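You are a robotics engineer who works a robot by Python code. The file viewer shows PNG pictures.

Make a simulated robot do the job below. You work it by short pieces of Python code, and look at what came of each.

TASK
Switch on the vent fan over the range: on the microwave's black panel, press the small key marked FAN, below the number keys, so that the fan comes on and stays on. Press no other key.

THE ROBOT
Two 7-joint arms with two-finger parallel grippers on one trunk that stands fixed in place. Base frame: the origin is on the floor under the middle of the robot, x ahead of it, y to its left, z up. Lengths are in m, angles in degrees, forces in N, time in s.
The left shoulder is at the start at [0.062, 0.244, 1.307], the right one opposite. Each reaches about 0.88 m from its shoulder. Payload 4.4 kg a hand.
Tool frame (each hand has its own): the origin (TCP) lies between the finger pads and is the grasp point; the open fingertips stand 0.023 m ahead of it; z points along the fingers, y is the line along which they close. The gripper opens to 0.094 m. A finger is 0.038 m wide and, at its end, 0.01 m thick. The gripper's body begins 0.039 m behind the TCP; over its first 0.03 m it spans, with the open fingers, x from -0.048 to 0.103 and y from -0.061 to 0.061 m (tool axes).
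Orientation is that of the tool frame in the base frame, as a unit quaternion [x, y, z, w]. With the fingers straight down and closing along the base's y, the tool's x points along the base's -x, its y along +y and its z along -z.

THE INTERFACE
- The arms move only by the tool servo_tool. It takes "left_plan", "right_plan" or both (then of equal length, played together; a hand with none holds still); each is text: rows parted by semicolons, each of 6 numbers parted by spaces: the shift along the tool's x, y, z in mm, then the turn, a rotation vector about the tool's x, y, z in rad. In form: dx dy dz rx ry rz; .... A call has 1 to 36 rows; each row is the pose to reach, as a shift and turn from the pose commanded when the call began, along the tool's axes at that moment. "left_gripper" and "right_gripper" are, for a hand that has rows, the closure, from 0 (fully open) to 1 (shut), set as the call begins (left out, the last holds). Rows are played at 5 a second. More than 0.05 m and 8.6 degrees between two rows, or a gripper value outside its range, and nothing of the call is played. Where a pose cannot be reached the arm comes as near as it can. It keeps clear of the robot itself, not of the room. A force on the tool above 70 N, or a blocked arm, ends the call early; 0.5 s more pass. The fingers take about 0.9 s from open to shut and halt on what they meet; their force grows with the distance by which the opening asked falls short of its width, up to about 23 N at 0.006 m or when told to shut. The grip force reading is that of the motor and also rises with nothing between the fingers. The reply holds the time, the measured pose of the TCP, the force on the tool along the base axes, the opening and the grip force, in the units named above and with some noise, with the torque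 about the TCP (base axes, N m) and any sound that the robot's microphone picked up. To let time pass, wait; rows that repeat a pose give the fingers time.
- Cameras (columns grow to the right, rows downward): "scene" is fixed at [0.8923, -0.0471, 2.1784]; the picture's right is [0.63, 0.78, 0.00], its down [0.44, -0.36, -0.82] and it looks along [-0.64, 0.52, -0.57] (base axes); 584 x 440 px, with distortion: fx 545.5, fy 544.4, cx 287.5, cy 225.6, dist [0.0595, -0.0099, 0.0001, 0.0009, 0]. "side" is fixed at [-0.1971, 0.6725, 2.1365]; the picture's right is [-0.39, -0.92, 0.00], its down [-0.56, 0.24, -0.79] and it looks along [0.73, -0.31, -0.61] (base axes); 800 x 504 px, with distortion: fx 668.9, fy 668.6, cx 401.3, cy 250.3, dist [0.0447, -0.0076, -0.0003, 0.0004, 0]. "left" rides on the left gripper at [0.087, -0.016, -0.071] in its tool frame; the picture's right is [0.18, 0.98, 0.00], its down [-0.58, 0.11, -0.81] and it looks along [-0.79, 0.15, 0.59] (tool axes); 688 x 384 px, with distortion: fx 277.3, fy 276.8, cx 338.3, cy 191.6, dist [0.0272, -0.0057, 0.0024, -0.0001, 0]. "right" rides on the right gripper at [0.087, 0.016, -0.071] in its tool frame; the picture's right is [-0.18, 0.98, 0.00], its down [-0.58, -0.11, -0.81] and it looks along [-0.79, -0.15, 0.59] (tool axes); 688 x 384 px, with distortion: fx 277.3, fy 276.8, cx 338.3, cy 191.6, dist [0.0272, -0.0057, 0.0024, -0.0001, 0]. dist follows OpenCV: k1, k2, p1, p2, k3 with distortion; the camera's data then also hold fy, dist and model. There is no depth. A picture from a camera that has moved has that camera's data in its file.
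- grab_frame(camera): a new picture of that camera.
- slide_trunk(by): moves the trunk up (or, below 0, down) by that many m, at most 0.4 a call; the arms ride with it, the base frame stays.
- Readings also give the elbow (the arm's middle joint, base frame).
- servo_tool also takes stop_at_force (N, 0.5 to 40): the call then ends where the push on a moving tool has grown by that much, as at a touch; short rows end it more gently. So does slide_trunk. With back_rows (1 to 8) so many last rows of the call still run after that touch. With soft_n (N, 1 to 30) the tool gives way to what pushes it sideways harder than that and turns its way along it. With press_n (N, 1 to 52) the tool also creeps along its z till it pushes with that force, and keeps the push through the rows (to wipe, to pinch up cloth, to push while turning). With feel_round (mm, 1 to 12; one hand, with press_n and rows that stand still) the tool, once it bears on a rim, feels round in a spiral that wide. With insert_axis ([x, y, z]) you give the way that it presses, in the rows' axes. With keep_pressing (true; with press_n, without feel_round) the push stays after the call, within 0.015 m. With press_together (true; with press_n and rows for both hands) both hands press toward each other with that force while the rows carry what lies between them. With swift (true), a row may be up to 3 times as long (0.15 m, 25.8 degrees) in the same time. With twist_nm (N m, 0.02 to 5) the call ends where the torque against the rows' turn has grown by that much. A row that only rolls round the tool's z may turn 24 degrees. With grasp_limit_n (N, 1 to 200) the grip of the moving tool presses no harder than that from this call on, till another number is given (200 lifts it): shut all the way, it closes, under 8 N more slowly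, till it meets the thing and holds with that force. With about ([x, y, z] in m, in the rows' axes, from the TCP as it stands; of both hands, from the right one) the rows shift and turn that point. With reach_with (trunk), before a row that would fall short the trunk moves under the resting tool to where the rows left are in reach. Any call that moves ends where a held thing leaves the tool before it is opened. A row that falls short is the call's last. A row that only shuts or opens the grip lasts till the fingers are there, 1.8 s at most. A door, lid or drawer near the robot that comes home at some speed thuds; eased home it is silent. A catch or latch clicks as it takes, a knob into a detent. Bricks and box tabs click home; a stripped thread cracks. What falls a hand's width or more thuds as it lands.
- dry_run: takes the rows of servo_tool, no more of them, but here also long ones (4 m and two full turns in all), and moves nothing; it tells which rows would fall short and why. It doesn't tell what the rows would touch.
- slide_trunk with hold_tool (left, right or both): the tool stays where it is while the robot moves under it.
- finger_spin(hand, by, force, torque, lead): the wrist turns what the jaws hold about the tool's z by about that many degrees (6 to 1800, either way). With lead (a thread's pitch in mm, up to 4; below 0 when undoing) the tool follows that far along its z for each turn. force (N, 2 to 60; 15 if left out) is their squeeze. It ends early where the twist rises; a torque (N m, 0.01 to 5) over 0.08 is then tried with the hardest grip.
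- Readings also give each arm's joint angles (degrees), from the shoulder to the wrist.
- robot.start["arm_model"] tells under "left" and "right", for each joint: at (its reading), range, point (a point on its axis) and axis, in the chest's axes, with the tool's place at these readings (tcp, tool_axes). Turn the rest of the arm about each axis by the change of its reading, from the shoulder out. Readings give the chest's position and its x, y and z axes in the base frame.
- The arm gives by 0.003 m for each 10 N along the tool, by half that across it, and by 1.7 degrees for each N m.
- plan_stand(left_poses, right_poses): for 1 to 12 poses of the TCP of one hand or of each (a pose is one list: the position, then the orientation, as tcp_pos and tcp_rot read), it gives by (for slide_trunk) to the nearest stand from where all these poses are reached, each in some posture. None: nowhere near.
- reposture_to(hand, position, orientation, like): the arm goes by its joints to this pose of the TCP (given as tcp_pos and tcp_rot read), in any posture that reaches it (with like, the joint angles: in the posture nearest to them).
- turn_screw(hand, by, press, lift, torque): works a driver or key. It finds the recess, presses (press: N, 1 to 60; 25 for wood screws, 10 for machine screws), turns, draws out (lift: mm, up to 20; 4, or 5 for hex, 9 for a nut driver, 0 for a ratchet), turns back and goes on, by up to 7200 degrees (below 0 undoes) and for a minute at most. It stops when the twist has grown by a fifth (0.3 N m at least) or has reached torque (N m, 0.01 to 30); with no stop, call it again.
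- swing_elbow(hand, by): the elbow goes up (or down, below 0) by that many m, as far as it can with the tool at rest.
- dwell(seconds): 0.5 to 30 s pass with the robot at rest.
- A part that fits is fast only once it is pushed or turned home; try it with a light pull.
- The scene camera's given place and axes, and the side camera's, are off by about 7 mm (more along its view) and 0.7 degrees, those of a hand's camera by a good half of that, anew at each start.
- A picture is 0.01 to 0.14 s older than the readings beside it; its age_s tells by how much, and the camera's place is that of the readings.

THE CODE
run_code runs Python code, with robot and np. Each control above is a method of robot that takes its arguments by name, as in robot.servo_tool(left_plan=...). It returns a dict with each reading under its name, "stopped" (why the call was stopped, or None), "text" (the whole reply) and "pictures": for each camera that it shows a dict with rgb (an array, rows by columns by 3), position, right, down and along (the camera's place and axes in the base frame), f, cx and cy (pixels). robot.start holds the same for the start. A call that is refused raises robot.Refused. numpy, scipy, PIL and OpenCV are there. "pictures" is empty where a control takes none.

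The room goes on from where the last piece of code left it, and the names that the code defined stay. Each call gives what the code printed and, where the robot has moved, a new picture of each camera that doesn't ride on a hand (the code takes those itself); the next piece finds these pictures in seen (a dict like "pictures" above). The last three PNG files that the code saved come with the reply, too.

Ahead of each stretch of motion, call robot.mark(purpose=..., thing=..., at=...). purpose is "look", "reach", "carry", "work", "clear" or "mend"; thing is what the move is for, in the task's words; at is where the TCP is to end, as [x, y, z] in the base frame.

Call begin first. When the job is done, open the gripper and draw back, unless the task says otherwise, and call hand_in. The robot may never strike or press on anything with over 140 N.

Request:
begin()

```text
The code runs in /workdir/runs/start0.
t: 0.0
left_tcp_pos: [0.2614, 0.2881, 1.6299]
left_tcp_rot: [-0.001, 1.0, 0.001, 0.0]
left_wrist_force: [0.1, -0.6, 0.2]
left_ft_torque: [0.02, 0.0, 0.01]
left_opening: 0.0939
left_grasp_force: 0.0
left_joint angles: [20.8, 145.4, 25.7, 96.6, -21.3, 115.2, -145.7]
left_elbow: [0.006, 0.4472, 1.6163]
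right_tcp_pos: [0.314, 0.0528, 1.7207]
right_tcp_rot: [0.001, 1.0, 0.0, 0.0]
right_wrist_force: [-0.1, 0.2, 0.2]
right_ft_torque: [-0.04, 0.03, 0.01]
right_opening: 0.0942
right_grasp_force: 0.1
right_joint angles: [166.1, 34.4, -107.7, 59.2, -14.7, 115.2, -118.8]
right_elbow: [0.1615, -0.205, 1.7068]
trunk travel left (down, up): [-0.314, 0.074]
chest position: [0.0339, 0.0011, 1.3046]
chest axes: [[0.9999, 0.0004, -0.0145], [-0.0004, 1.0, 0.0], [0.0145, 0.0, 0.9999]]
at 0 s; pictures: scene, side
```

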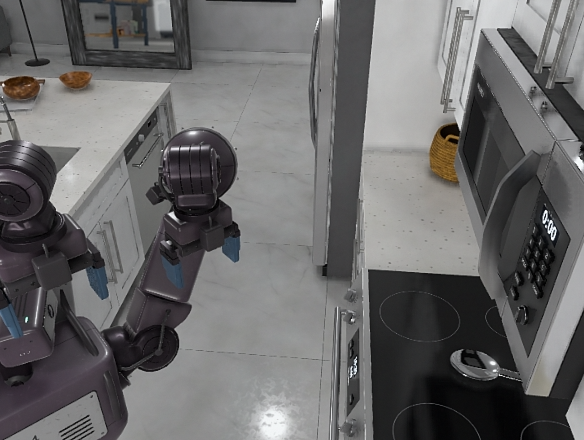

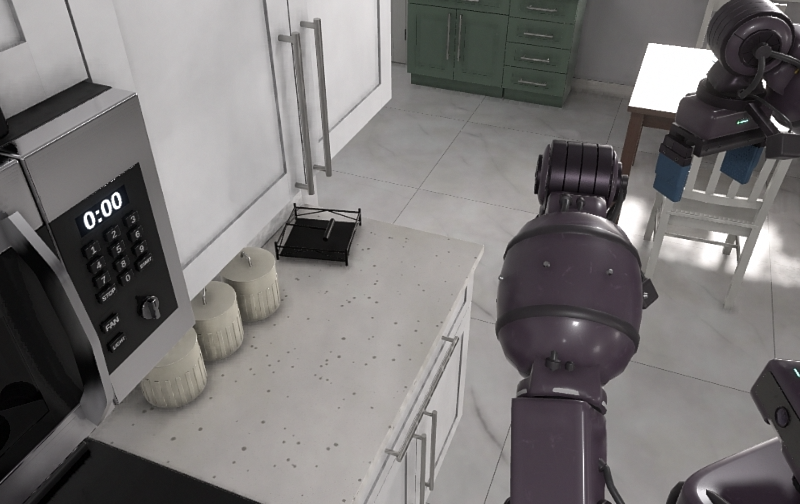

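```python
from PIL import Image
import cv2
S=robot.start
print(S.keys())
for k,p in S['pictures'].items():
    print(k,{a:b for a,b in p.items() if a!='rgb'})
def crop(p,box,sc,name):
    im=Image.fromarray(np.asarray(p['rgb']).astype(np.uint8)).crop(box)
    im=im.resize((im.width*sc,im.height*sc),Image.BICUBIC); im.save(name)
crop(S['pictures']['side'],(40,160,200,400),5,'a.png')
crop(S['pictures']['scene'],(480,170,584,400),5,'b.png')
print(S['arm_model'])
```

```text
dict_keys(['stopped', 'text', 't', 'left_tcp_pos', 'left_tcp_rot', 'left_wrist_force', 'left_ft_torque', 'left_opening', 'left_grasp_force', 'left_joint angles', 'left_elbow', 'right_tcp_pos', 'right_tcp_rot', 'right_wrist_force', 'right_ft_torque', 'right_opening', 'right_grasp_force', 'right_joint angles', 'right_elbow', 'trunk travel left (down, up)', 'chest position', 'chest axes', 'pictures', 'arm_model'])
scene {'position': array([ 0.8923, -0.0471,  2.1784]), 'right': array([0.6302, 0.7764, 0.    ]), 'down': array([ 0.4402, -0.3573, -0.8237]), 'along': array([-0.6396,  0.5191, -0.567 ]), 'f': 545.5, 'cx': 287.5, 'cy': 225.6, 'fy': 544.4, 'dist': array([ 0.0595, -0.0099,  0.0001,  0.0009,  0.    ]), 'model': 'radial', 'age_s': 0.071}
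right {'position': array([0.2265, 0.0708, 1.7907]), 'right': array([0.1851, 0.9827, 0.0011]), 'down': array([ 0.5813, -0.1104,  0.8062]), 'along': array([ 0.7924, -0.1486, -0.5916]), 'f': 277.3, 'cx': 338.3, 'cy': 191.6, 'fy': 276.8, 'dist': array([ 0.0272, -0.0057,  0.0024, -0.0001,  0.    ]), 'model': 'radial', 'age_s': 0.049}
left {'position': array([0.1763, 0.2719, 1.7023]), 'right': array([-0.1861,  0.9826,  0.001 ]), 'down': array([0.581 , 0.1092, 0.8066]), 'along': array([ 0.7923,  0.1506, -0.5912]), 'f': 277.3, 'cx': 338.3, 'cy': 191.6, 'fy': 276.8, 'dist': array([ 0.0272, -0.0057,  0.0024, -0.0001,  0.    ]), 'model': 'radial', 'age_s': 0.04}
side {'position': array([-0.1971,  0.6725,  2.1365]), 'right': array([-0.3866, -0.9222,  0.    ]), 'down': array([-0.5618,  0.2355, -0.7931]), 'along': array([ 0.7314, -0.3066, -0.6091]), 'f': 668.9, 'cx': 401.3, 'cy': 250.3, 'fy': 668.6, 'dist': array([ 0.0447, -0.0076, -0.0003,  0.0004,  0.    ]), 'model': 'radial', 'age_s': 0.076}
{'left': {'at': [20.84, 145.42, 25.69, 96.64, -21.34, 115.16, -145.7], 'range': [[-66.0, 170.0], [-23.0, 147.0], [-147.0, 147.0], [2.0, 144.0], [-164.0, 164.0], [-115.0, 115.0], [-172.0, 172.0]], 'point': [[0.02, 0.1708, 0.0], [0.0278, 0.2444, 0.0014], [0.0031, 0.3094, 0.0895], [-0.0318, 0.4472, 0.312], [0.046, 0.4075, 0.3869], [0.2203, 0.2879, 0.4895], [0.2211, 0.2878, 0.4345]], 'axis': [[0.0, -0.9553, -0.2955], [0.9346, -0.1051, 0.3398], [0.2201, -0.5795, -0.7847], [0.6569, 0.6827, -0.3199], [-0.7417, 0.5091, -0.4366], [0.5627, 0.8266, 0.008], [-0.015, 0.0005, 0.9999]], 'slides': [False, False, False, False, False, False, False], 'tcp': [0.2227, 0.2878, 0.3275], 'tool_axes': [[-0.9999, -0.001, -0.015], [-0.001, 1.0, -0.0006], [0.015, -0.0005, -0.9999]]}, 'right': {'at': [166.1, 34.41, -107.73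, 59.15, -14.66, 115.16, -118.78], 'range': [[-66.0, 170.0], [-23.0, 147.0], [-147.0, 147.0], [2.0, 144.0], [-164.0, 164.0], [-115.0, 115.0], [-172.0, 172.0]], 'point': [[0.02, -0.1708, 0.0], [0.0253, -0.2321, 0.0411], [0.051, -0.233, 0.1505], [0.1227, -0.2059, 0.4031], [0.1705, -0.1336, 0.4787], [0.2714, 0.0526, 0.5804], [0.2723, 0.0527, 0.5254]], 'axis': [[0.0, -0.9553, 0.2955], [0.9707, -0.071, -0.2294], [0.2294, -0.0089, 0.9733], [-0.903, 0.3713, 0.2162], [0.4295, 0.7926, 0.4328], [-0.8763, 0.4816, -0.0123], [0.0149, 0.0015, -0.9999]], 'slides': [False, False, False, False, False, False, False], 'tcp': [0.2738, 0.0529, 0.4184], 'tool_axes': [[-0.9999, 0.0003, -0.0149], [0.0002, 1.0, 0.0015], [0.0149, 0.0015, -0.9999]]}}
at 0 s; pictures: a.png, b.png
```

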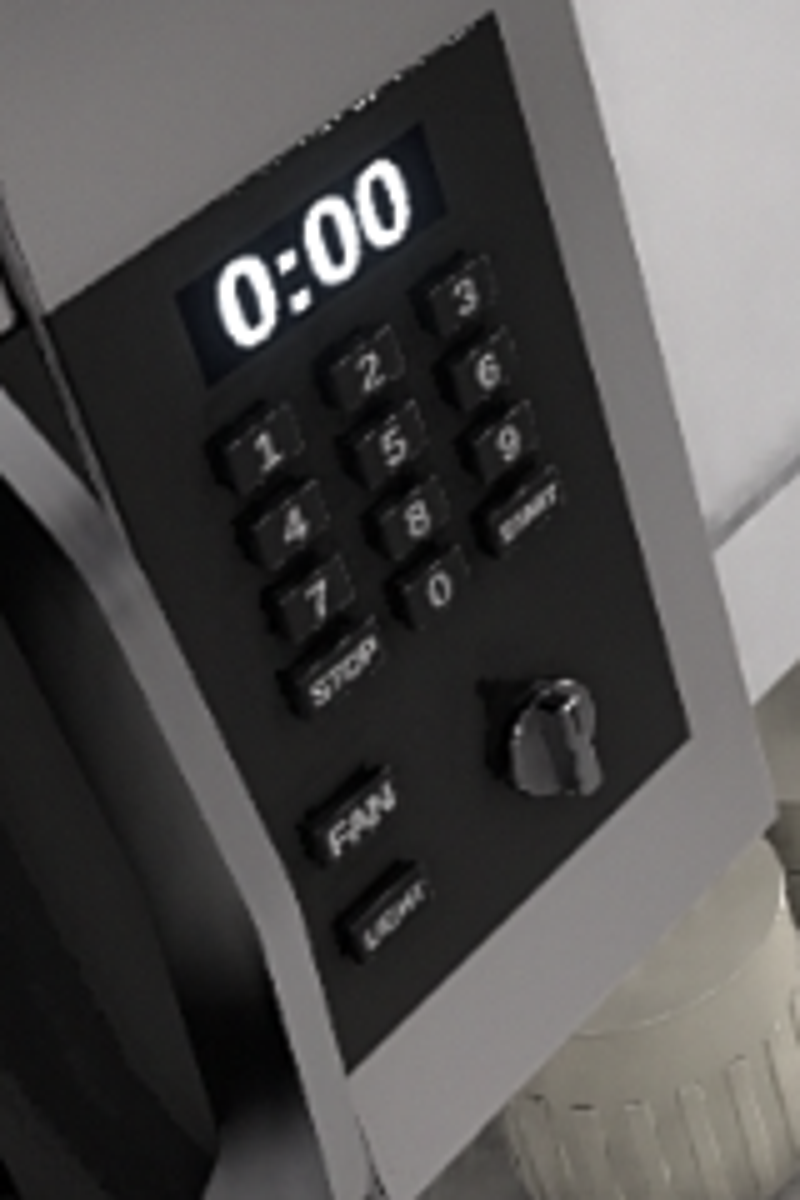

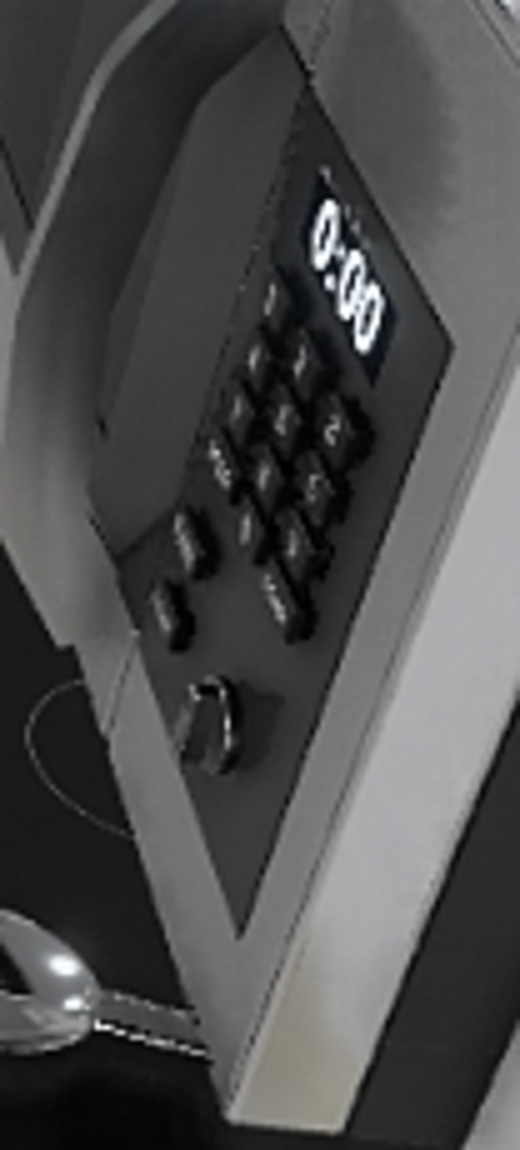

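```python
def Kd(p): return np.array([[p['f'],0,p['cx']],[0,p.get('fy',p['f']),p['cy']],[0,0,1.]]),np.array(p['dist'],float)
def Rc(p): return np.array([p['right'],p['down'],p['along']],float)
def ray(p,uv):
    K,d=Kd(p); n=cv2.undistortPoints(np.array([[uv]],float),K,d)[0,0]
    v=Rc(p).T@np.array([n[0],n[1],1]); return np.array(p['position'],float),v/np.linalg.norm(v)
def proj(p,X):
    K,d=Kd(p); Xc=(np.atleast_2d(X)-p['position'])@Rc(p).T
    return cv2.projectPoints(Xc,np.zeros(3),np.zeros(3),K,d)[0][:,0]
def tri(rs):
    A=np.zeros((3,3));b=np.zeros(3)
    for o,v in rs:
        M=np.eye(3)-np.outer(v,v);A+=M;b+=M@o
    X=np.linalg.solve(A,b)
    return X,[np.linalg.norm(np.cross(X-o,v)) for o,v in rs]
sd=S['pictures']['side'];sc=S['pictures']['scene']
pts={'TL':((48,317),(308,90)),'TR':((494,12),(453,347)),'BR':((690,738),(239,938)),'BL':((349,1075),(118,572)),
'FAN':((362,820),(184,543)),'LIGHT':((397,917),(163,613)),'STOP':((343,673),(219,465)),'START':((528,514),(273,597)),'1':((268,452),(272,300)),'3':((466,298),(333,428)),'0':((439,590),(245,527)),'5':((394,448),(283,420)),'knob':((583,752),(190,725))}
P={}
for k,(a,b) in pts.items():
    ua=(40+a[0]/5-.5,160+a[1]/5-.5);ub=(480+b[0]/5-.5,170+b[1]/5-.5)
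    X,e=tri([ray(sd,ua),ray(sc,ub)]);P[k]=X;print(k,X.round(4),np.round(e,4))
Image.fromarray(S['pictures']['left']['rgb']).save('a.png');Image.fromarray(S['pictures']['right']['rgb']).save('b.png')
```

```text
TL [0.5332 0.7988 1.6971] [0.0017 0.0017]
TR [0.6396 0.6935 1.6965] [0.0022 0.0022]
BR [0.6391 0.6945 1.442 ] [0.0014 0.0014]
BL [0.5147 0.7978 1.4668] [0.0062 0.0062]
FAN [0.5482 0.7758 1.5183] [0.0015 0.0015]
LIGHT [0.5478 0.7761 1.4831] [0.0021 0.0021]
STOP [0.5547 0.7691 1.5624] [0.0016 0.0016]
START [0.6052 0.7186 1.5622] [0.0016 0.0016]
1 [0.555  0.7686 1.6346] [0.0021 0.0021]
3 [0.606  0.7182 1.6342] [0.0021 0.0021]
0 [0.5797 0.7437 1.563 ] [0.0017 0.0017]
5 [0.5806 0.7436 1.6102] [0.002 0.002]
knob [0.5901 0.7225 1.4888] [0.0027 0.0027]
at 0 s; pictures: a.png, b.png
```

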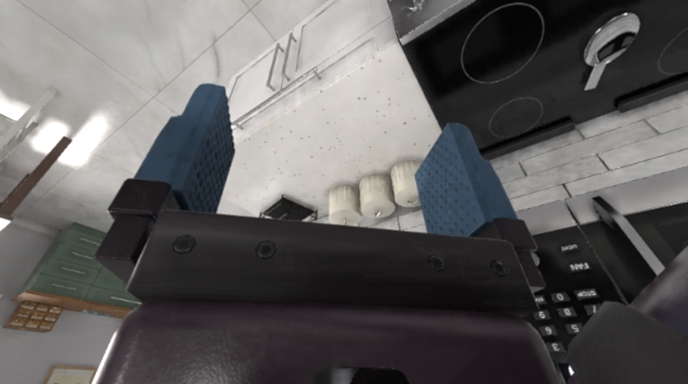

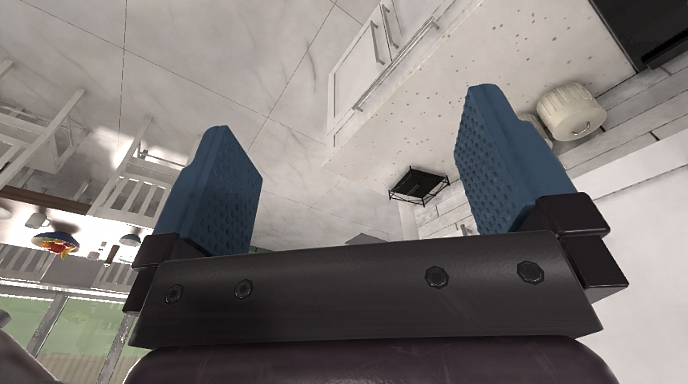

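```python
n=np.array([1,1,0])/2**.5; r=np.array([1,-1,0])/2**.5; up=np.array([0,0,1.])
for k,X in P.items(): print(k, np.round([(X-P['FAN'])@r,(X-P['FAN'])@n,(X-P['FAN'])[2]],4))
def gam(p,g=0.6):
    q=dict(p);q['rgb']=(255*(np.asarray(p['rgb'])/255.)**g).astype(np.uint8);return q
crop(gam(sd),(0,190,170,450),4,'a.png')
crop(gam(sc),(460,130,584,330),5,'b.png')
crop(gam(S['pictures']['left']),(500,170,688,384),5,'c.png')
```

```text
TL [-0.0269  0.0056  0.1788]
TR [0.1228 0.0064 0.1782]
BR [ 0.1218  0.0068 -0.0763]
BL [-0.0393 -0.0081 -0.0515]
FAN [0. 0. 0.]
LIGHT [-0.0005 -0.0001 -0.0352]
STOP [ 0.0093 -0.0002  0.0441]
START [ 0.0808 -0.0002  0.0439]
1 [ 0.0098 -0.0003  0.1162]
3 [8.160e-02 1.000e-04 1.159e-01]
0 [ 0.045  -0.0005  0.0447]
5 [0.0457 0.0001 0.0918]
knob [ 0.0672 -0.0081 -0.0295]
at 0 s; pictures: a.png, b.png, c.png
```

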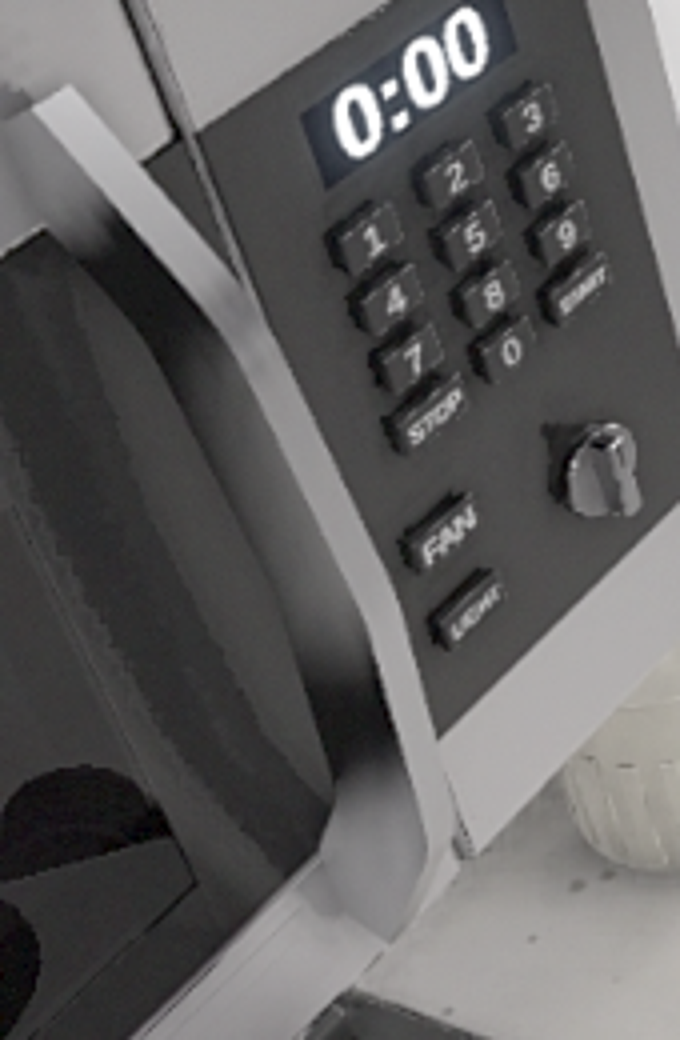

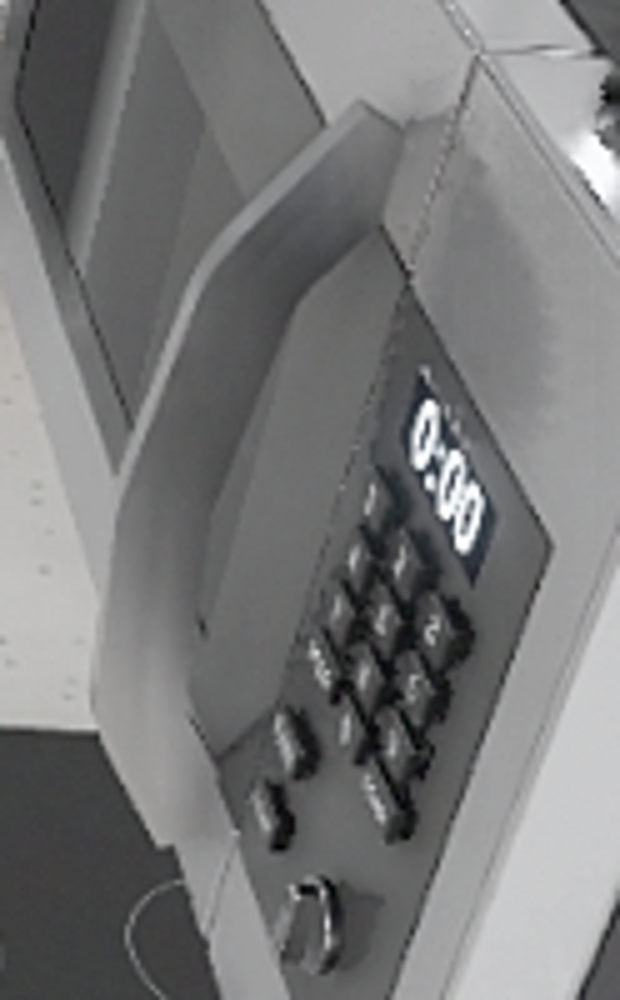

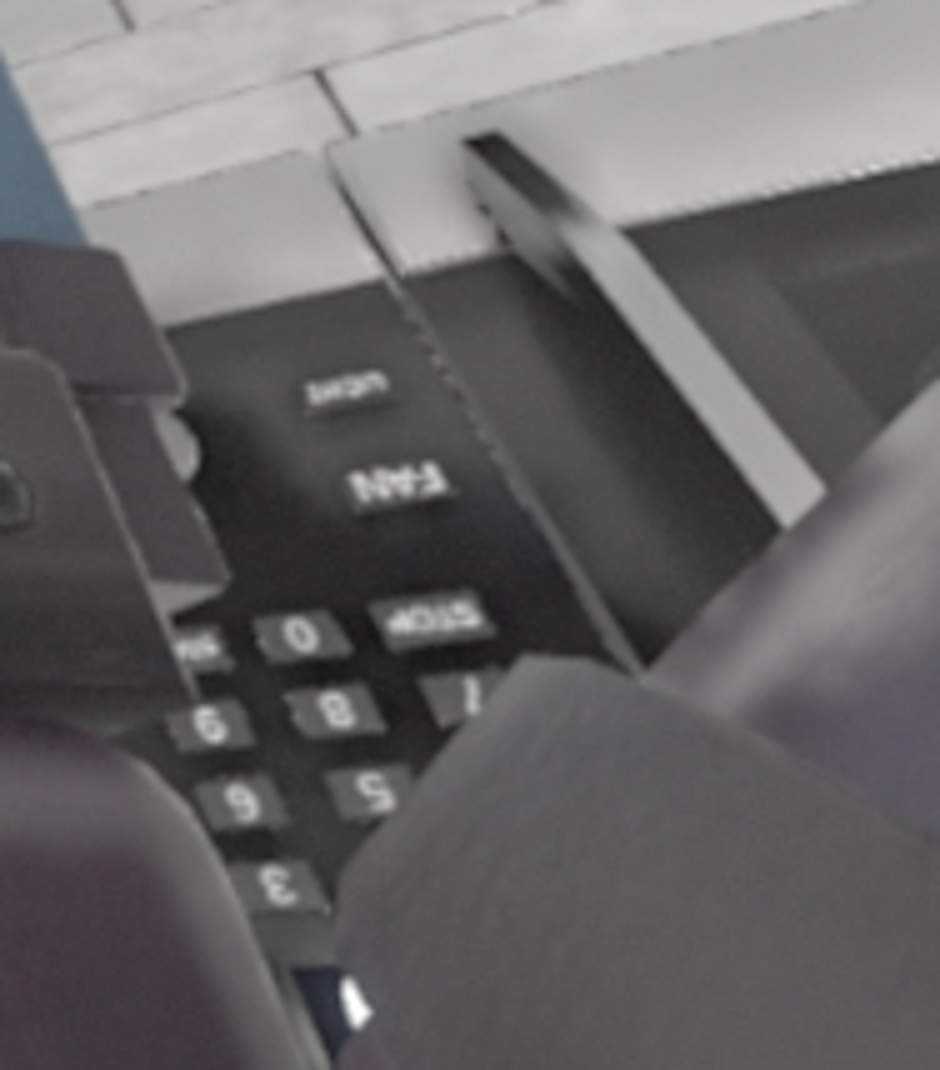

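```python
from scipy.spatial.transform import Rotation as Rot
lf=S['pictures']['left']
def loc(X): d=X-P['FAN']; return np.round([d@r,d@n,d[2]],4)
H={'top':((70,85),(364,103)),'k1':((258,305),(212,272)),'k2':((392,585),(120,520)),'k3':((455,830),(98,712))}
for k,(a,b) in H.items():
    X,e=tri([ray(sd,(a[0]/4-.5,190+a[1]/4-.5)),ray(sc,(460+b[0]/5-.5,130+b[1]/5-.5))]);print(k,loc(X),np.round(e,4),(proj(lf,X)[0]-[500,170]+.5)*5)
print((proj(lf,P['FAN'])[0]-[500,170]+.5)*5)
def pose(rd,h='left'): return np.array(rd[h+'_tcp_pos']),Rot.from_quat(rd[h+'_tcp_rot'])
def row(p0,R0,p,R):
    d=R0.inv().apply(p-p0)*1000; w=(R0.inv()*R).as_rotvec()
    return ' '.join(['%.2f'%v for v in d]+['%.5f'%v for v in w])
def mk(z,x):
    z=z/np.linalg.norm(z);x=x-z*(x@z);x/=np.linalg.norm(x);return Rot.from_matrix(np.array([x,np.cross(z,x),z]).T)
p0,R0=pose(S)
for nm,x in [('down',-up),('right',r),('left',-r),('up',up)]:
    R=mk(n,x)
    pl=';'.join([row(p0,R0,P['FAN']-n*d,R) for d in (0.10,0.02)])
    try: print(nm,np.degrees((R0.inv()*R).magnitude()),robot.dry_run(left_plan=pl)['text'])
    except Exception as e: print(nm,e)
```

```text
top [-0.0682 -0.0113  0.2268] [0.0032 0.0032] [1414.04912272 1413.10274926]
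k1 [-0.0656 -0.046   0.1609] [0.0014 0.0014] [1207.1749701  1039.66279698]
k2 [-0.0633 -0.055   0.0544] [0.001 0.001] [864.48180031 557.81665616]
k3 [-0.0702 -0.0461 -0.0478] [0.0034 0.0034] [652.45695953 235.68187217]
[450.10786636 474.83045269]
down 98.33922026160603 every row is in reach
right 148.55476318737232 every row is in reach
left 98.36322421453015 left hand would fall short: row 1, 2 (row 1: joint 6, 7 at its end (1 is at the shoulder); short by 0.303 m and 61.0 degrees; another posture of the arm reaches the last pose; with reach_with the robot looks for a place from which the rows are in reach)
up 148.60031739995821 left hand would fall short: row 1, 2 (row 1: joint 2, 6 at its end (1 is at the shoulder); short by 0.473 m and 146.0 degrees; another posture of the arm reaches the last pose; with reach_with the robot looks for a place from which the rows are in reach)
at 0 s; pictures: scene, side
```

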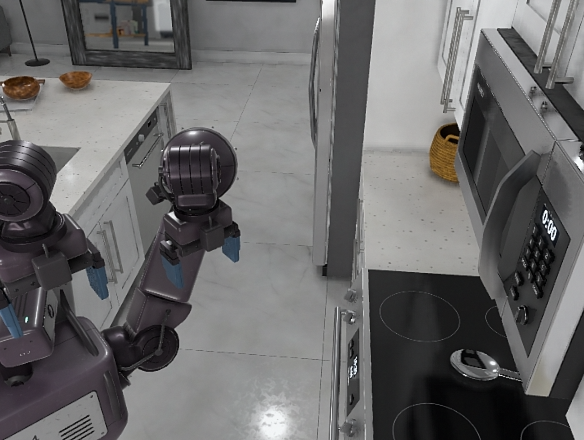

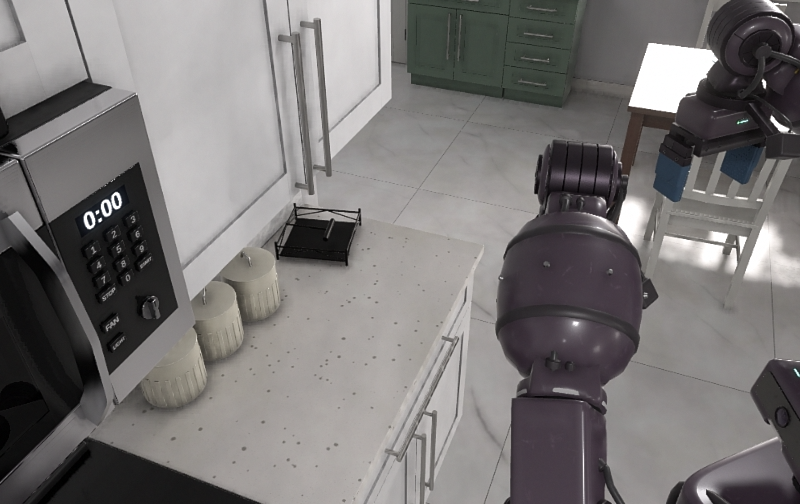

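```python
a=np.radians(8); zt=n*np.cos(a)-r*np.sin(a); Rt=mk(zt,-up)
def path(p0,R0,p1,R1,N):
    w=(R0.inv()*R1).as_rotvec();rows=[]
    for i in range(1,N+1):
        t=i/N;s=t*t*(3-2*t)
        rows.append(row(p0,R0,p0+(p1-p0)*s,R0*Rot.from_rotvec(w*s)))
    return ';'.join(rows)
pre=P['FAN']-zt*(0.023+0.05)
pl=path(p0,R0,pre,Rt,20)
d=robot.dry_run(left_plan=pl+';'+row(p0,R0,P['FAN']-zt*0.015,Rt))['text'];print(d)
if 'every row is in reach' in d:
    robot.mark(purpose='reach',thing='FAN key',at=pre.tolist())
    rd=robot.servo_tool(left_plan=pl,left_gripper=1.0);print(rd['text'])
    h1=robot.grab_frame(camera='left');L1=h1['pictures']['left']
    crop(gam(L1,0.7),(0,0,688,384),2,'a.png')
print(pre,Rt.as_quat())
```

```text
every row is in reach
t: 4.5
left_tcp_pos: [0.5019, 0.7172, 1.5181]
left_tcp_rot: [-0.315, 0.633, 0.314, 0.634]
left_wrist_force: [-0.2, 0.3, -0.8]
left_ft_torque: [0.01, 0.02, 0.01]
left_opening: 0.0
left_grasp_force: 16.8
left_joint angles: [48.6, 115.6, -39.2, 97.5, -151.5, 57.8, -98.1]
left_elbow: [0.0657, 0.5859, 1.4628]
right_tcp_pos: [0.3138, 0.0528, 1.7207]
right_tcp_rot: [0.001, 1.0, 0.0, 0.0]
right_wrist_force: [-0.4, -0.5, -0.2]
right_ft_torque: [0.04, 0.01, 0.01]
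right_opening: 0.0942
right_grasp_force: 0.0
right_joint angles: [166.1, 34.4, -107.7, 59.1, -14.7, 115.2, -118.8]
right_elbow: [0.1615, -0.205, 1.7068]
left joints allow a turn about the tool's z of: [110.0, -270.0]
trunk travel left (down, up): [-0.314, 0.074]
chest position: [0.0337, 0.0011, 1.3047]
chest axes: [[0.9999, 0.0, -0.0143], [0.0, 1.0, 0.0], [0.0143, 0.0, 0.9999]]
[0.50430886 0.71750403 1.51832599] [-0.3155095   0.63281416  0.3155095   0.63281416]
at 4 s; pictures: scene, side, a.png
```

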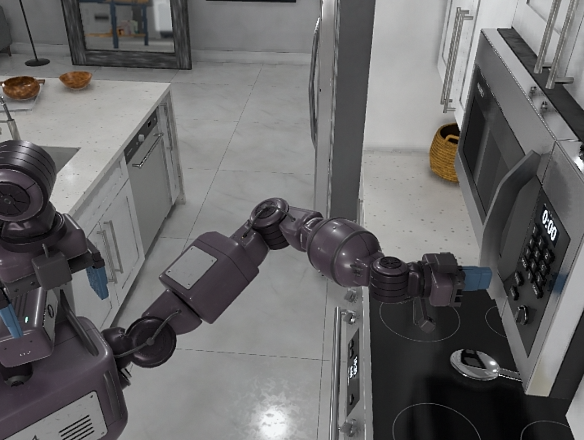

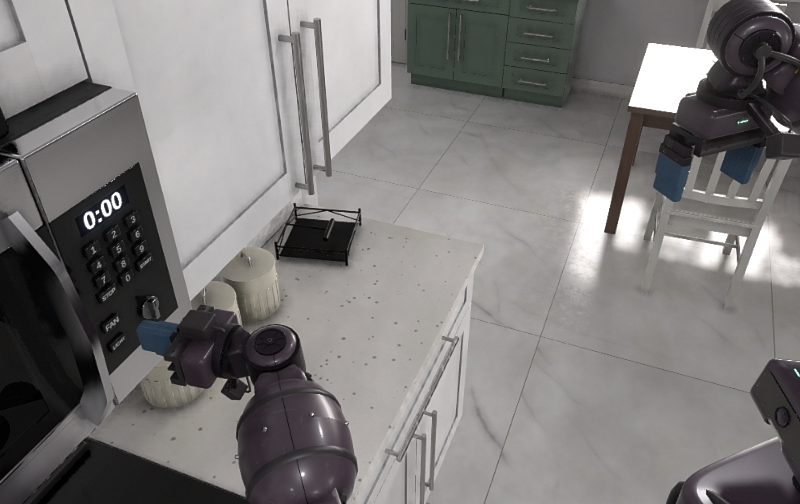

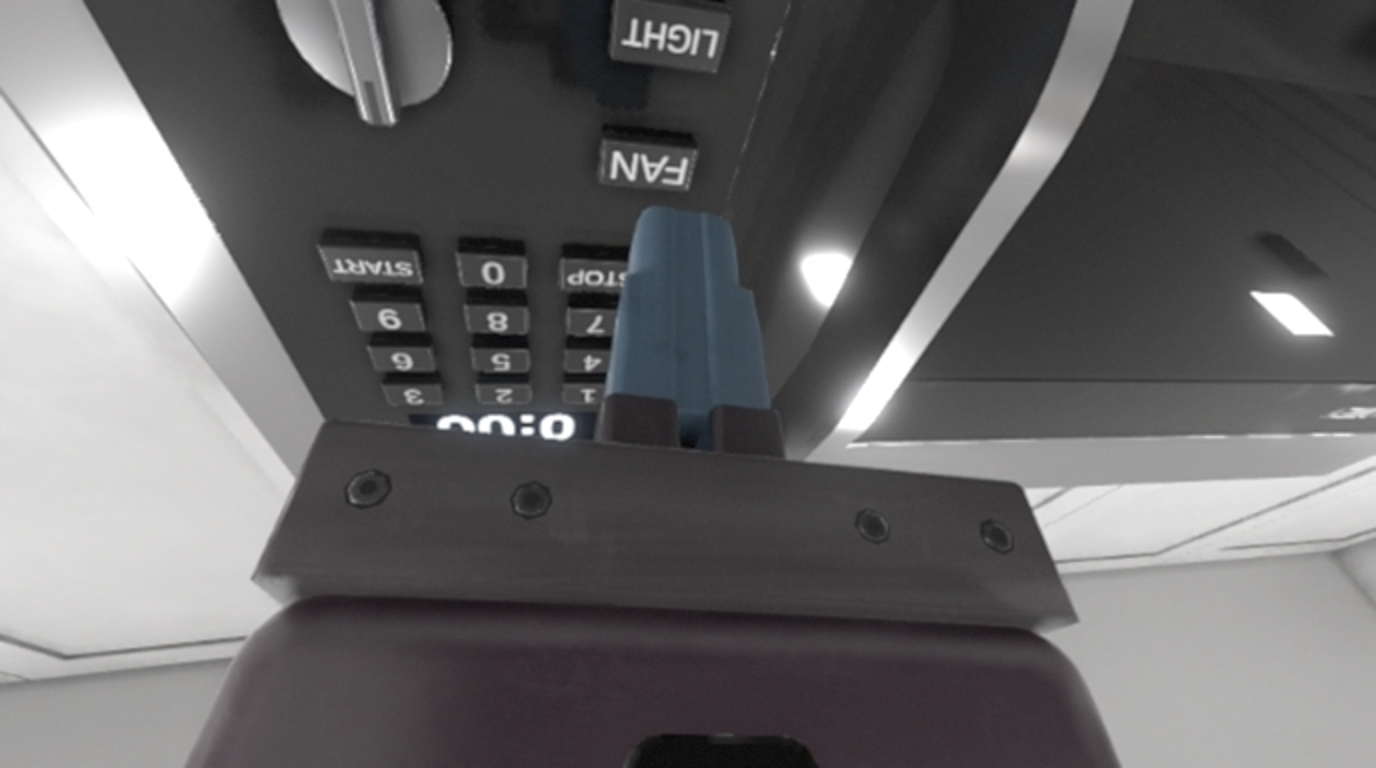

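```python
px={'FAN':(648,167),'LIGHT':(670,38),'START':(373,267),'0':(492,272),'5':(500,361),'3':(414,396),'1':(591,396)}
K,D=Kd(L1)
obj=np.array([P[k] for k in px]);im=np.array([px[k] for k in px],float)/2-.5
print((proj(L1,obj)+.5)*2)
rv=cv2.Rodrigues(Rc(L1))[0];tv=(-Rc(L1)@L1['position']).reshape(3,1)
ok,rv,tv=cv2.solvePnP(obj,im,K,D,rv,tv,True)
Rm=cv2.Rodrigues(rv)[0]
print('res',(cv2.projectPoints(obj,rv,tv,K,D)[0][:,0]-im).round(1))
F2=Rc(L1).T@(Rm@P['FAN']+tv[:,0])+L1['position'];print(F2,loc(F2),np.degrees(Rot.from_matrix(Rc(L1).T@Rm).as_rotvec()))
p1,R1=pose(h1);print(p1,'key in tool',R1.inv().apply(F2-p1),R1.inv().apply(P['FAN']-p1))
X,e=tri([ray(L1,im[0]),ray(lf,(500+398/5-.5,170+484/5-.5))]);print('two hand views',loc(X),e)
from PIL import ImageDraw
def ov(p,box,s,name):
    I=Image.fromarray(gam(p,0.7)['rgb']).crop(box);I=I.resize((I.width*s,I.height*s),Image.BICUBIC);dr=ImageDraw.Draw(I)
    c=[p1+R1.apply([x,y,0.023]) for x,y in [(.019,.01),(.019,-.01),(-.019,-.01),(-.019,.01),(.019,.01)]]
    u=(proj(p,np.array(c))-box[:2]+.5)*s;dr.line([tuple(v) for v in u],fill='red')
    u=(proj(p,np.array([p1+R1.apply([0,0,z]) for z in (0.023,0.073)]))-box[:2]+.5)*s;dr.line([tuple(v) for v in u],fill='yellow')
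    I.save(name)
ov(seen['side'],(80,280,220,400),7,'a.png');ov(seen['scene'],(430,240,550,340),8,'b.png');ov(L1,(260,0,420,230),4,'c.png')
```

```text
[[677.76055158 157.72686206]
 [708.24362187  19.24163598]
 [397.65433099 261.50921499]
 [518.63692962 269.54980567]
 [521.87945953 357.51557936]
 [433.23268867 392.96506144]
 [607.88728899 392.89820456]]
res [[-0.6  0.6]
 [ 0.2 -1.1]
 [ 0.4 -0.1]
 [ 0.9  1.6]
 [ 0.4 -0.1]
 [ 0.  -0.6]
 [-1.6 -0.1]]
[0.55503132 0.771338   1.52350501] [0.008  0.0016 0.0052] [0.04552959 0.26043304 0.41065833]
Traceback (most recent call last):
  File "code6", line 11, in <module>
    p1,R1=pose(h1);print(p1,'key in tool',R1.inv().apply(F2-p1),R1.inv().apply(P['FAN']-p1))
          ~~~~^^^^
  File "code4", line 9, in pose
    def pose(rd,h='left'): return np.array(rd[h+'_tcp_pos']),Rot.from_quat(rd[h+'_tcp_rot'])
                                           ~~^^^^^^^^^^^^^^
KeyError: 'left_tcp_pos'
at 4 s; pictures: none, as the robot has not moved
```

```python
p1,R1=pose(rd);print(p1,'key in tool',R1.inv().apply(F2-p1),R1.inv().apply(P['FAN']-p1))
print('cam in tool',R1.inv().apply(L1['position']-p1),R0.inv().apply(lf['position']-p0))
X,e=tri([ray(L1,im[0]),ray(lf,(500+398/5-.5,170+484/5-.5))]);print('two hand views',loc(X),e)
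from PIL import ImageDraw
def ov(p,box,s,name):
    I=Image.fromarray(gam(p,0.7)['rgb']).crop(box);I=I.resize((I.width*s,I.height*s),Image.BICUBIC);dr=ImageDraw.Draw(I)
    c=[p1+R1.apply([x,y,0.023]) for x,y in [(.019,.01),(.019,-.01),(-.019,-.01),(-.019,.01),(.019,.01)]]
    u=(proj(p,np.array(c))-box[:2]+.5)*s;dr.line([tuple(v) for v in u],fill='red')
    u=(proj(p,np.array([p1+R1.apply([0,0,z]) for z in (0.023,0.073)]))-box[:2]+.5)*s;dr.line([tuple(v) for v in u],fill='yellow')
    I.save(name)
ov(seen['side'],(80,280,220,400),7,'a.png');ov(seen['scene'],(430,240,550,340),8,'b.png');ov(L1,(260,0,420,230),4,'c.png')
```

```text
[0.5019 0.7172 1.5181] key in tool [-0.00533883 -0.00960439  0.07524843] [-0.00017554 -0.00148575  0.07469814]
cam in tool [ 0.08668961 -0.01785184 -0.06961389] [ 0.08513208 -0.01588494 -0.07243208]
two hand views [ 0.0118 -0.004   0.0011] [np.float64(0.002970436104463304), np.float64(0.0029704361044632813)]
at 4 s; pictures: a.png, b.png, c.png
```

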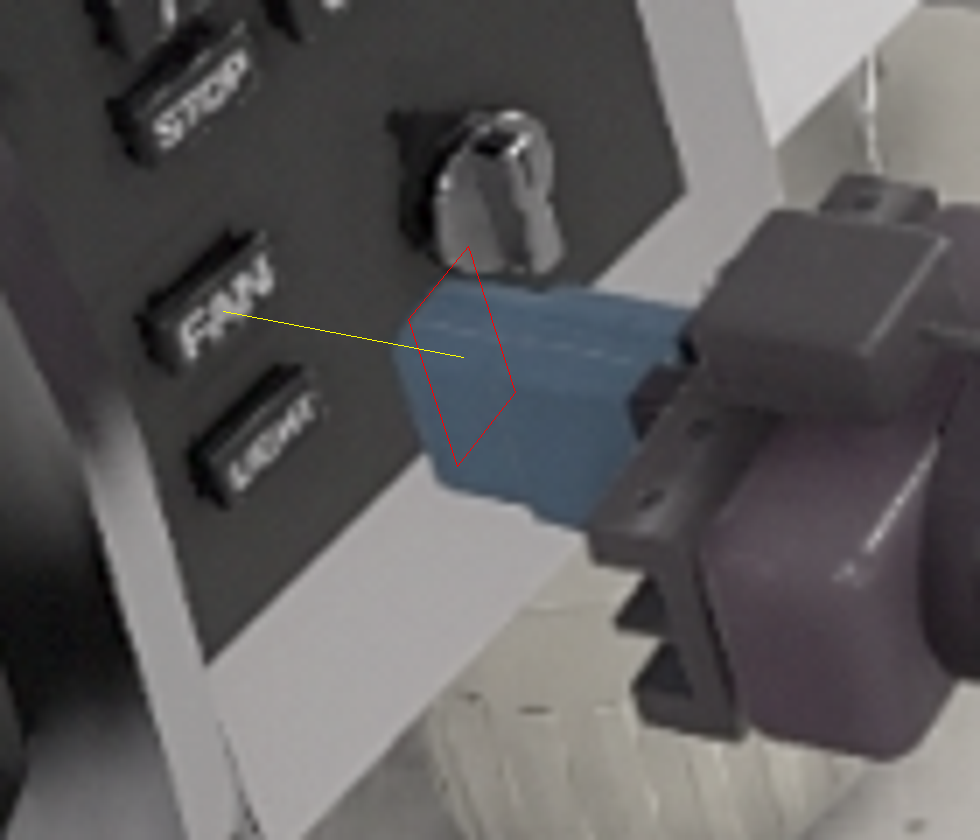

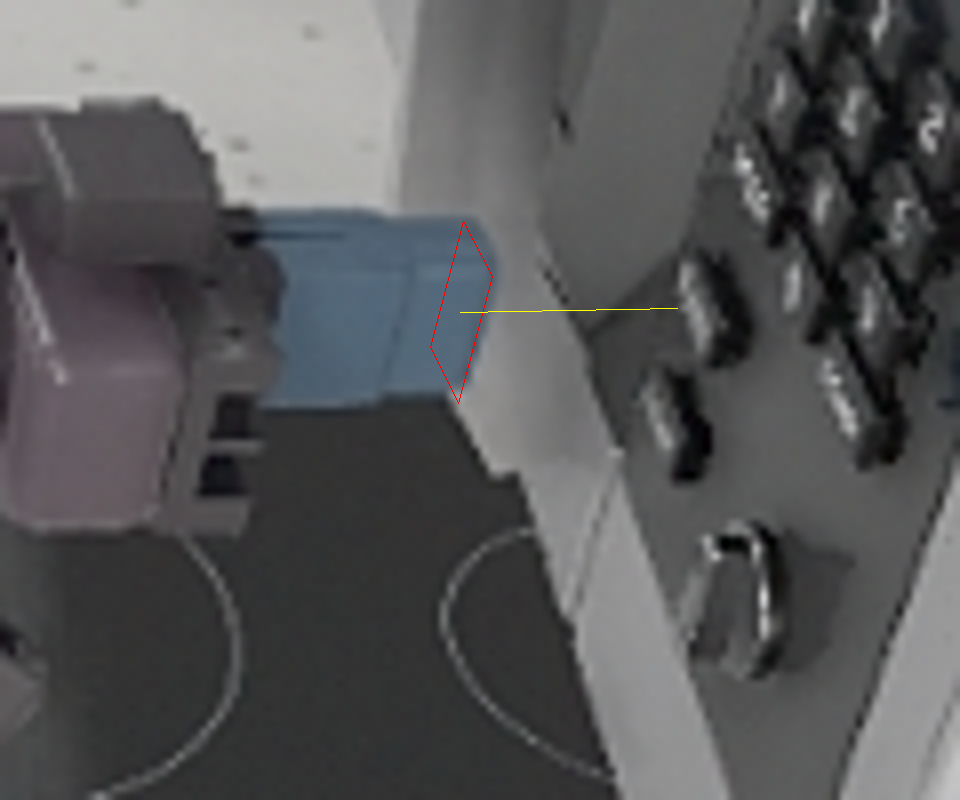

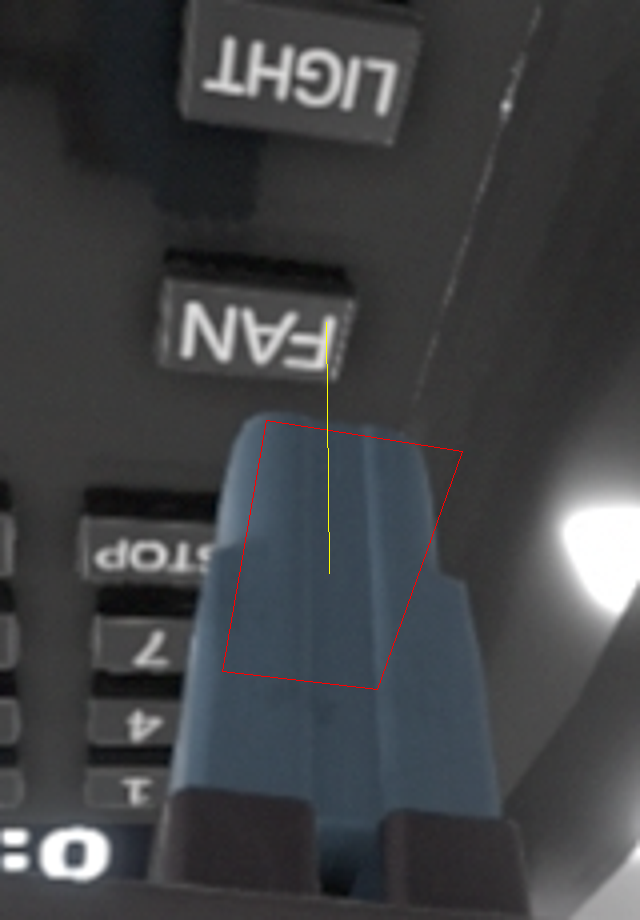

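```python
goal=np.array([-4.5,-5.5,41.])
near=pre+Rt.apply(goal/1000)
robot.mark(purpose='reach',thing='FAN key',at=near.tolist())
rd=robot.servo_tool(left_plan=path(pre,Rt,near,Rt,7),stop_at_force=5);print(rd['text'])
L2=robot.grab_frame(camera='left')['pictures']['left']
crop(gam(L2,0.7),(0,0,688,384),2,'a.png')
p1,R1=pose(rd)
crop(gam(robot.grab_frame(camera='side')['pictures']['side'],.7),(60,270,200,410),6,'b.png')
crop(gam(robot.grab_frame(camera='scene')['pictures']['scene'],.7),(440,240,560,340),7,'c.png')
```

```text
t: 6.7
left_tcp_pos: [0.5348, 0.7468, 1.5225]
left_tcp_rot: [-0.316, 0.633, 0.314, 0.633]
left_wrist_force: [0.3, -0.5, -0.5]
left_ft_torque: [0.03, 0.01, 0.02]
left_opening: 0.0
left_grasp_force: 16.6
left_joint angles: [50.6, 107.4, -36.3, 87.7, -153.3, 55.8, -106.4]
left_elbow: [0.1053, 0.5976, 1.4301]
right_tcp_pos: [0.3142, 0.0529, 1.7206]
right_tcp_rot: [0.001, 1.0, 0.0, 0.0]
right_wrist_force: [0.6, -0.2, 0.4]
right_ft_torque: [0.01, 0.03, -0.02]
right_opening: 0.0942
right_grasp_force: 0.0
right_joint angles: [166.1, 34.4, -107.7, 59.1, -14.7, 115.2, -118.8]
right_elbow: [0.1615, -0.205, 1.7068]
left joints allow a turn about the tool's z of: [60.0, -300.0]
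trunk travel left (down, up): [-0.314, 0.074]
chest position: [0.034, 0.0011, 1.3046]
chest axes: [[0.9999, 0.0, -0.0146], [0.0, 1.0, 0.0], [0.0146, 0.0, 0.9999]]
at 7 s; pictures: scene, side, a.png, b.png, c.png
```

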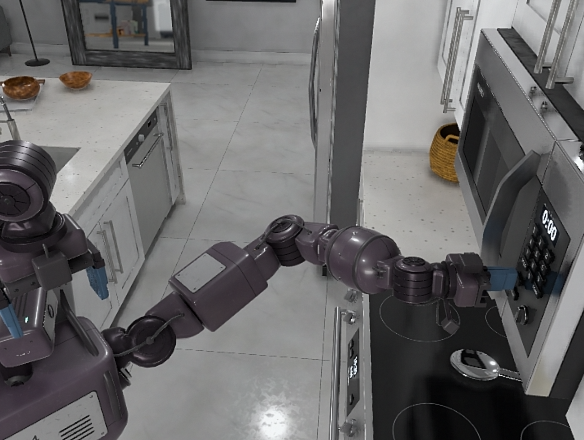

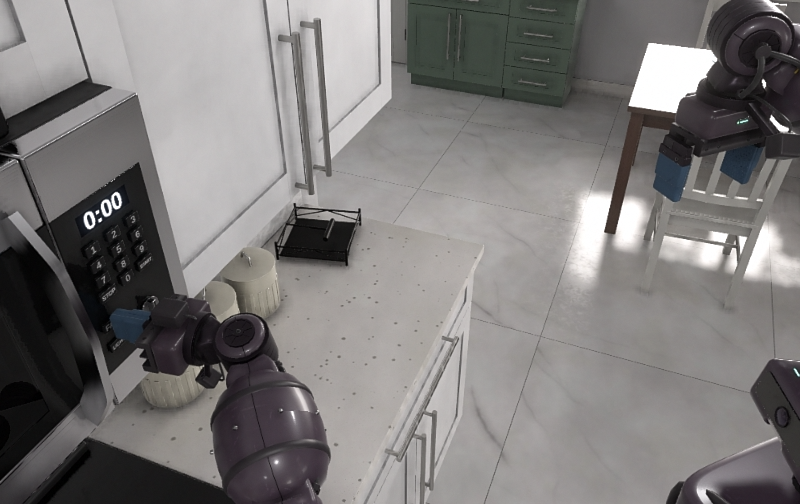

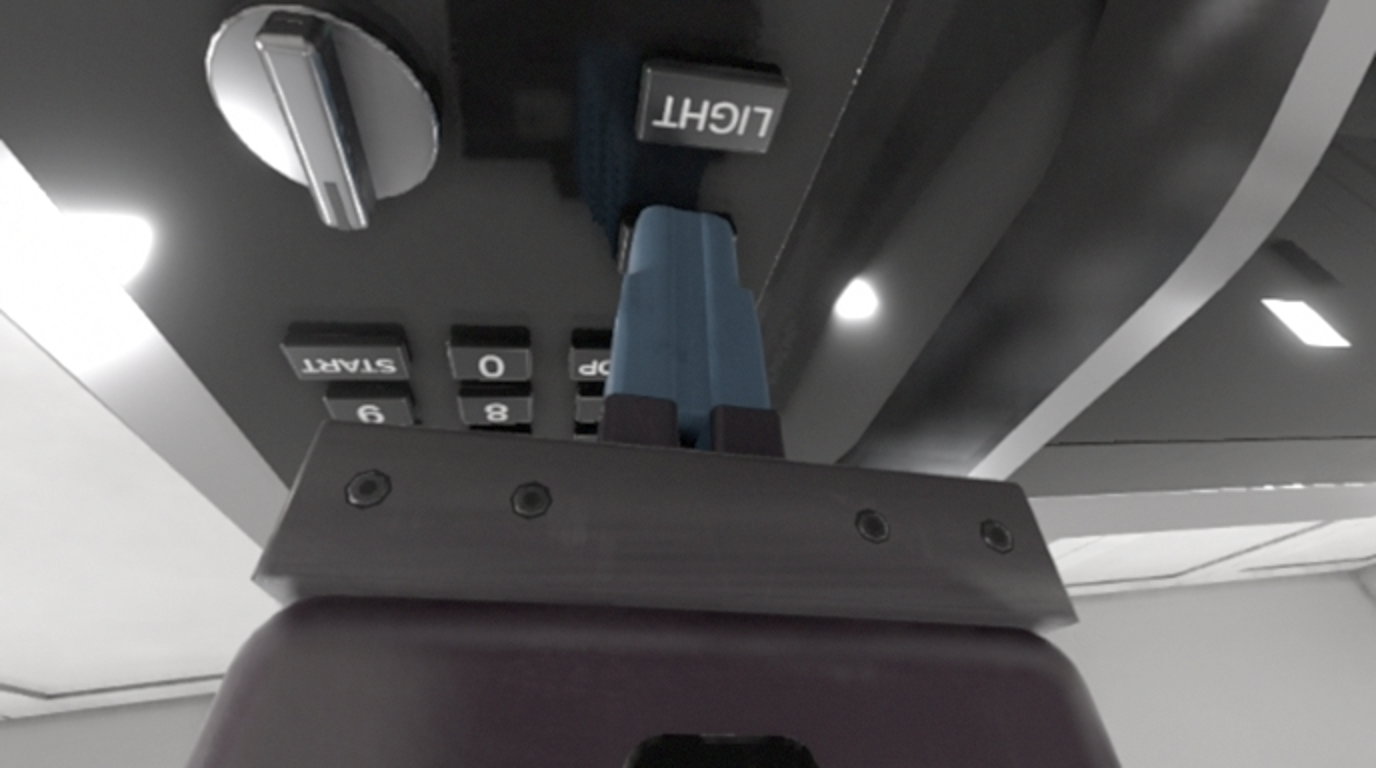

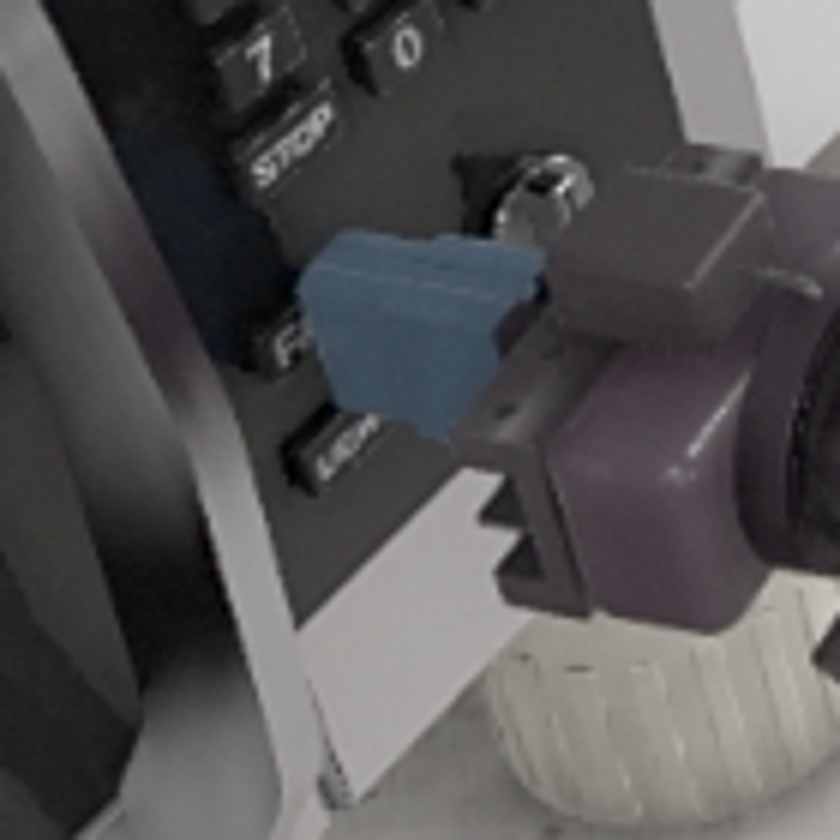

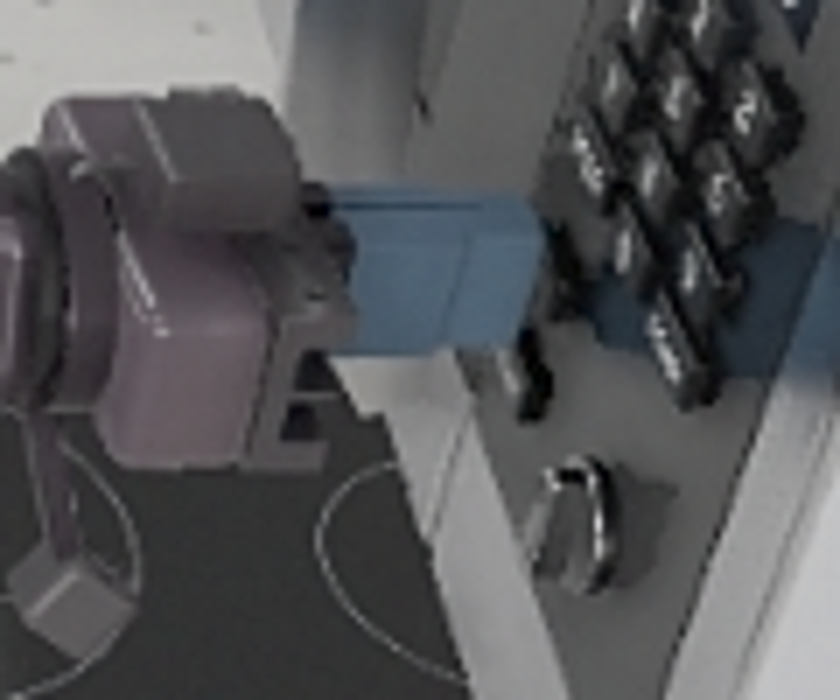

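```python
robot.mark(purpose='work',thing='FAN key',at=(near+zt*0.013).tolist())
rows=['0 0 %.1f 0 0 0'%z for z in list(np.arange(1.5,19.6,1.5))+[-3,-25]]
rd=robot.servo_tool(left_plan=';'.join(rows),stop_at_force=7,back_rows=2);print(rd['stopped']);print(rd['text'])
L3=robot.grab_frame(camera='left')['pictures']['left']
crop(gam(L3,0.7),(0,0,688,384),2,'a.png')
crop(robot.grab_frame(camera='side')['pictures']['side'],(40,160,200,400),4,'b.png')
```

```text
None
t: 9.9
left_tcp_pos: [0.5132, 0.7163, 1.521]
left_tcp_rot: [-0.316, 0.633, 0.314, 0.633]
left_wrist_force: [0.6, -0.4, 0.1]
left_ft_torque: [0.0, 0.02, 0.03]
left_opening: 0.0
left_grasp_force: 16.9
left_joint angles: [48.5, 113.1, -36.9, 95.7, -151.8, 58.8, -100.8]
left_elbow: [0.0741, 0.5911, 1.4545]
right_tcp_pos: [0.3142, 0.0529, 1.7206]
right_tcp_rot: [0.001, 1.0, 0.0, 0.0]
right_wrist_force: [-0.7, -0.2, 0.0]
right_ft_torque: [0.02, 0.04, -0.04]
right_opening: 0.0942
right_grasp_force: 0.1
right_joint angles: [166.1, 34.4, -107.7, 59.2, -14.7, 115.2, -118.8]
right_elbow: [0.1615, -0.205, 1.7068]
left joints allow a turn about the tool's z of: [70.0, -270.0]
a touch in row 9; it went on from row 14
trunk travel left (down, up): [-0.314, 0.074]
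chest position: [0.034, 0.0012, 1.3047]
chest axes: [[0.9999, 0.0, -0.0146], [0.0, 1.0, -0.0001], [0.0146, 0.0001, 0.9999]]
heard: click
at 11 s; pictures: scene, side, a.png, b.png
```

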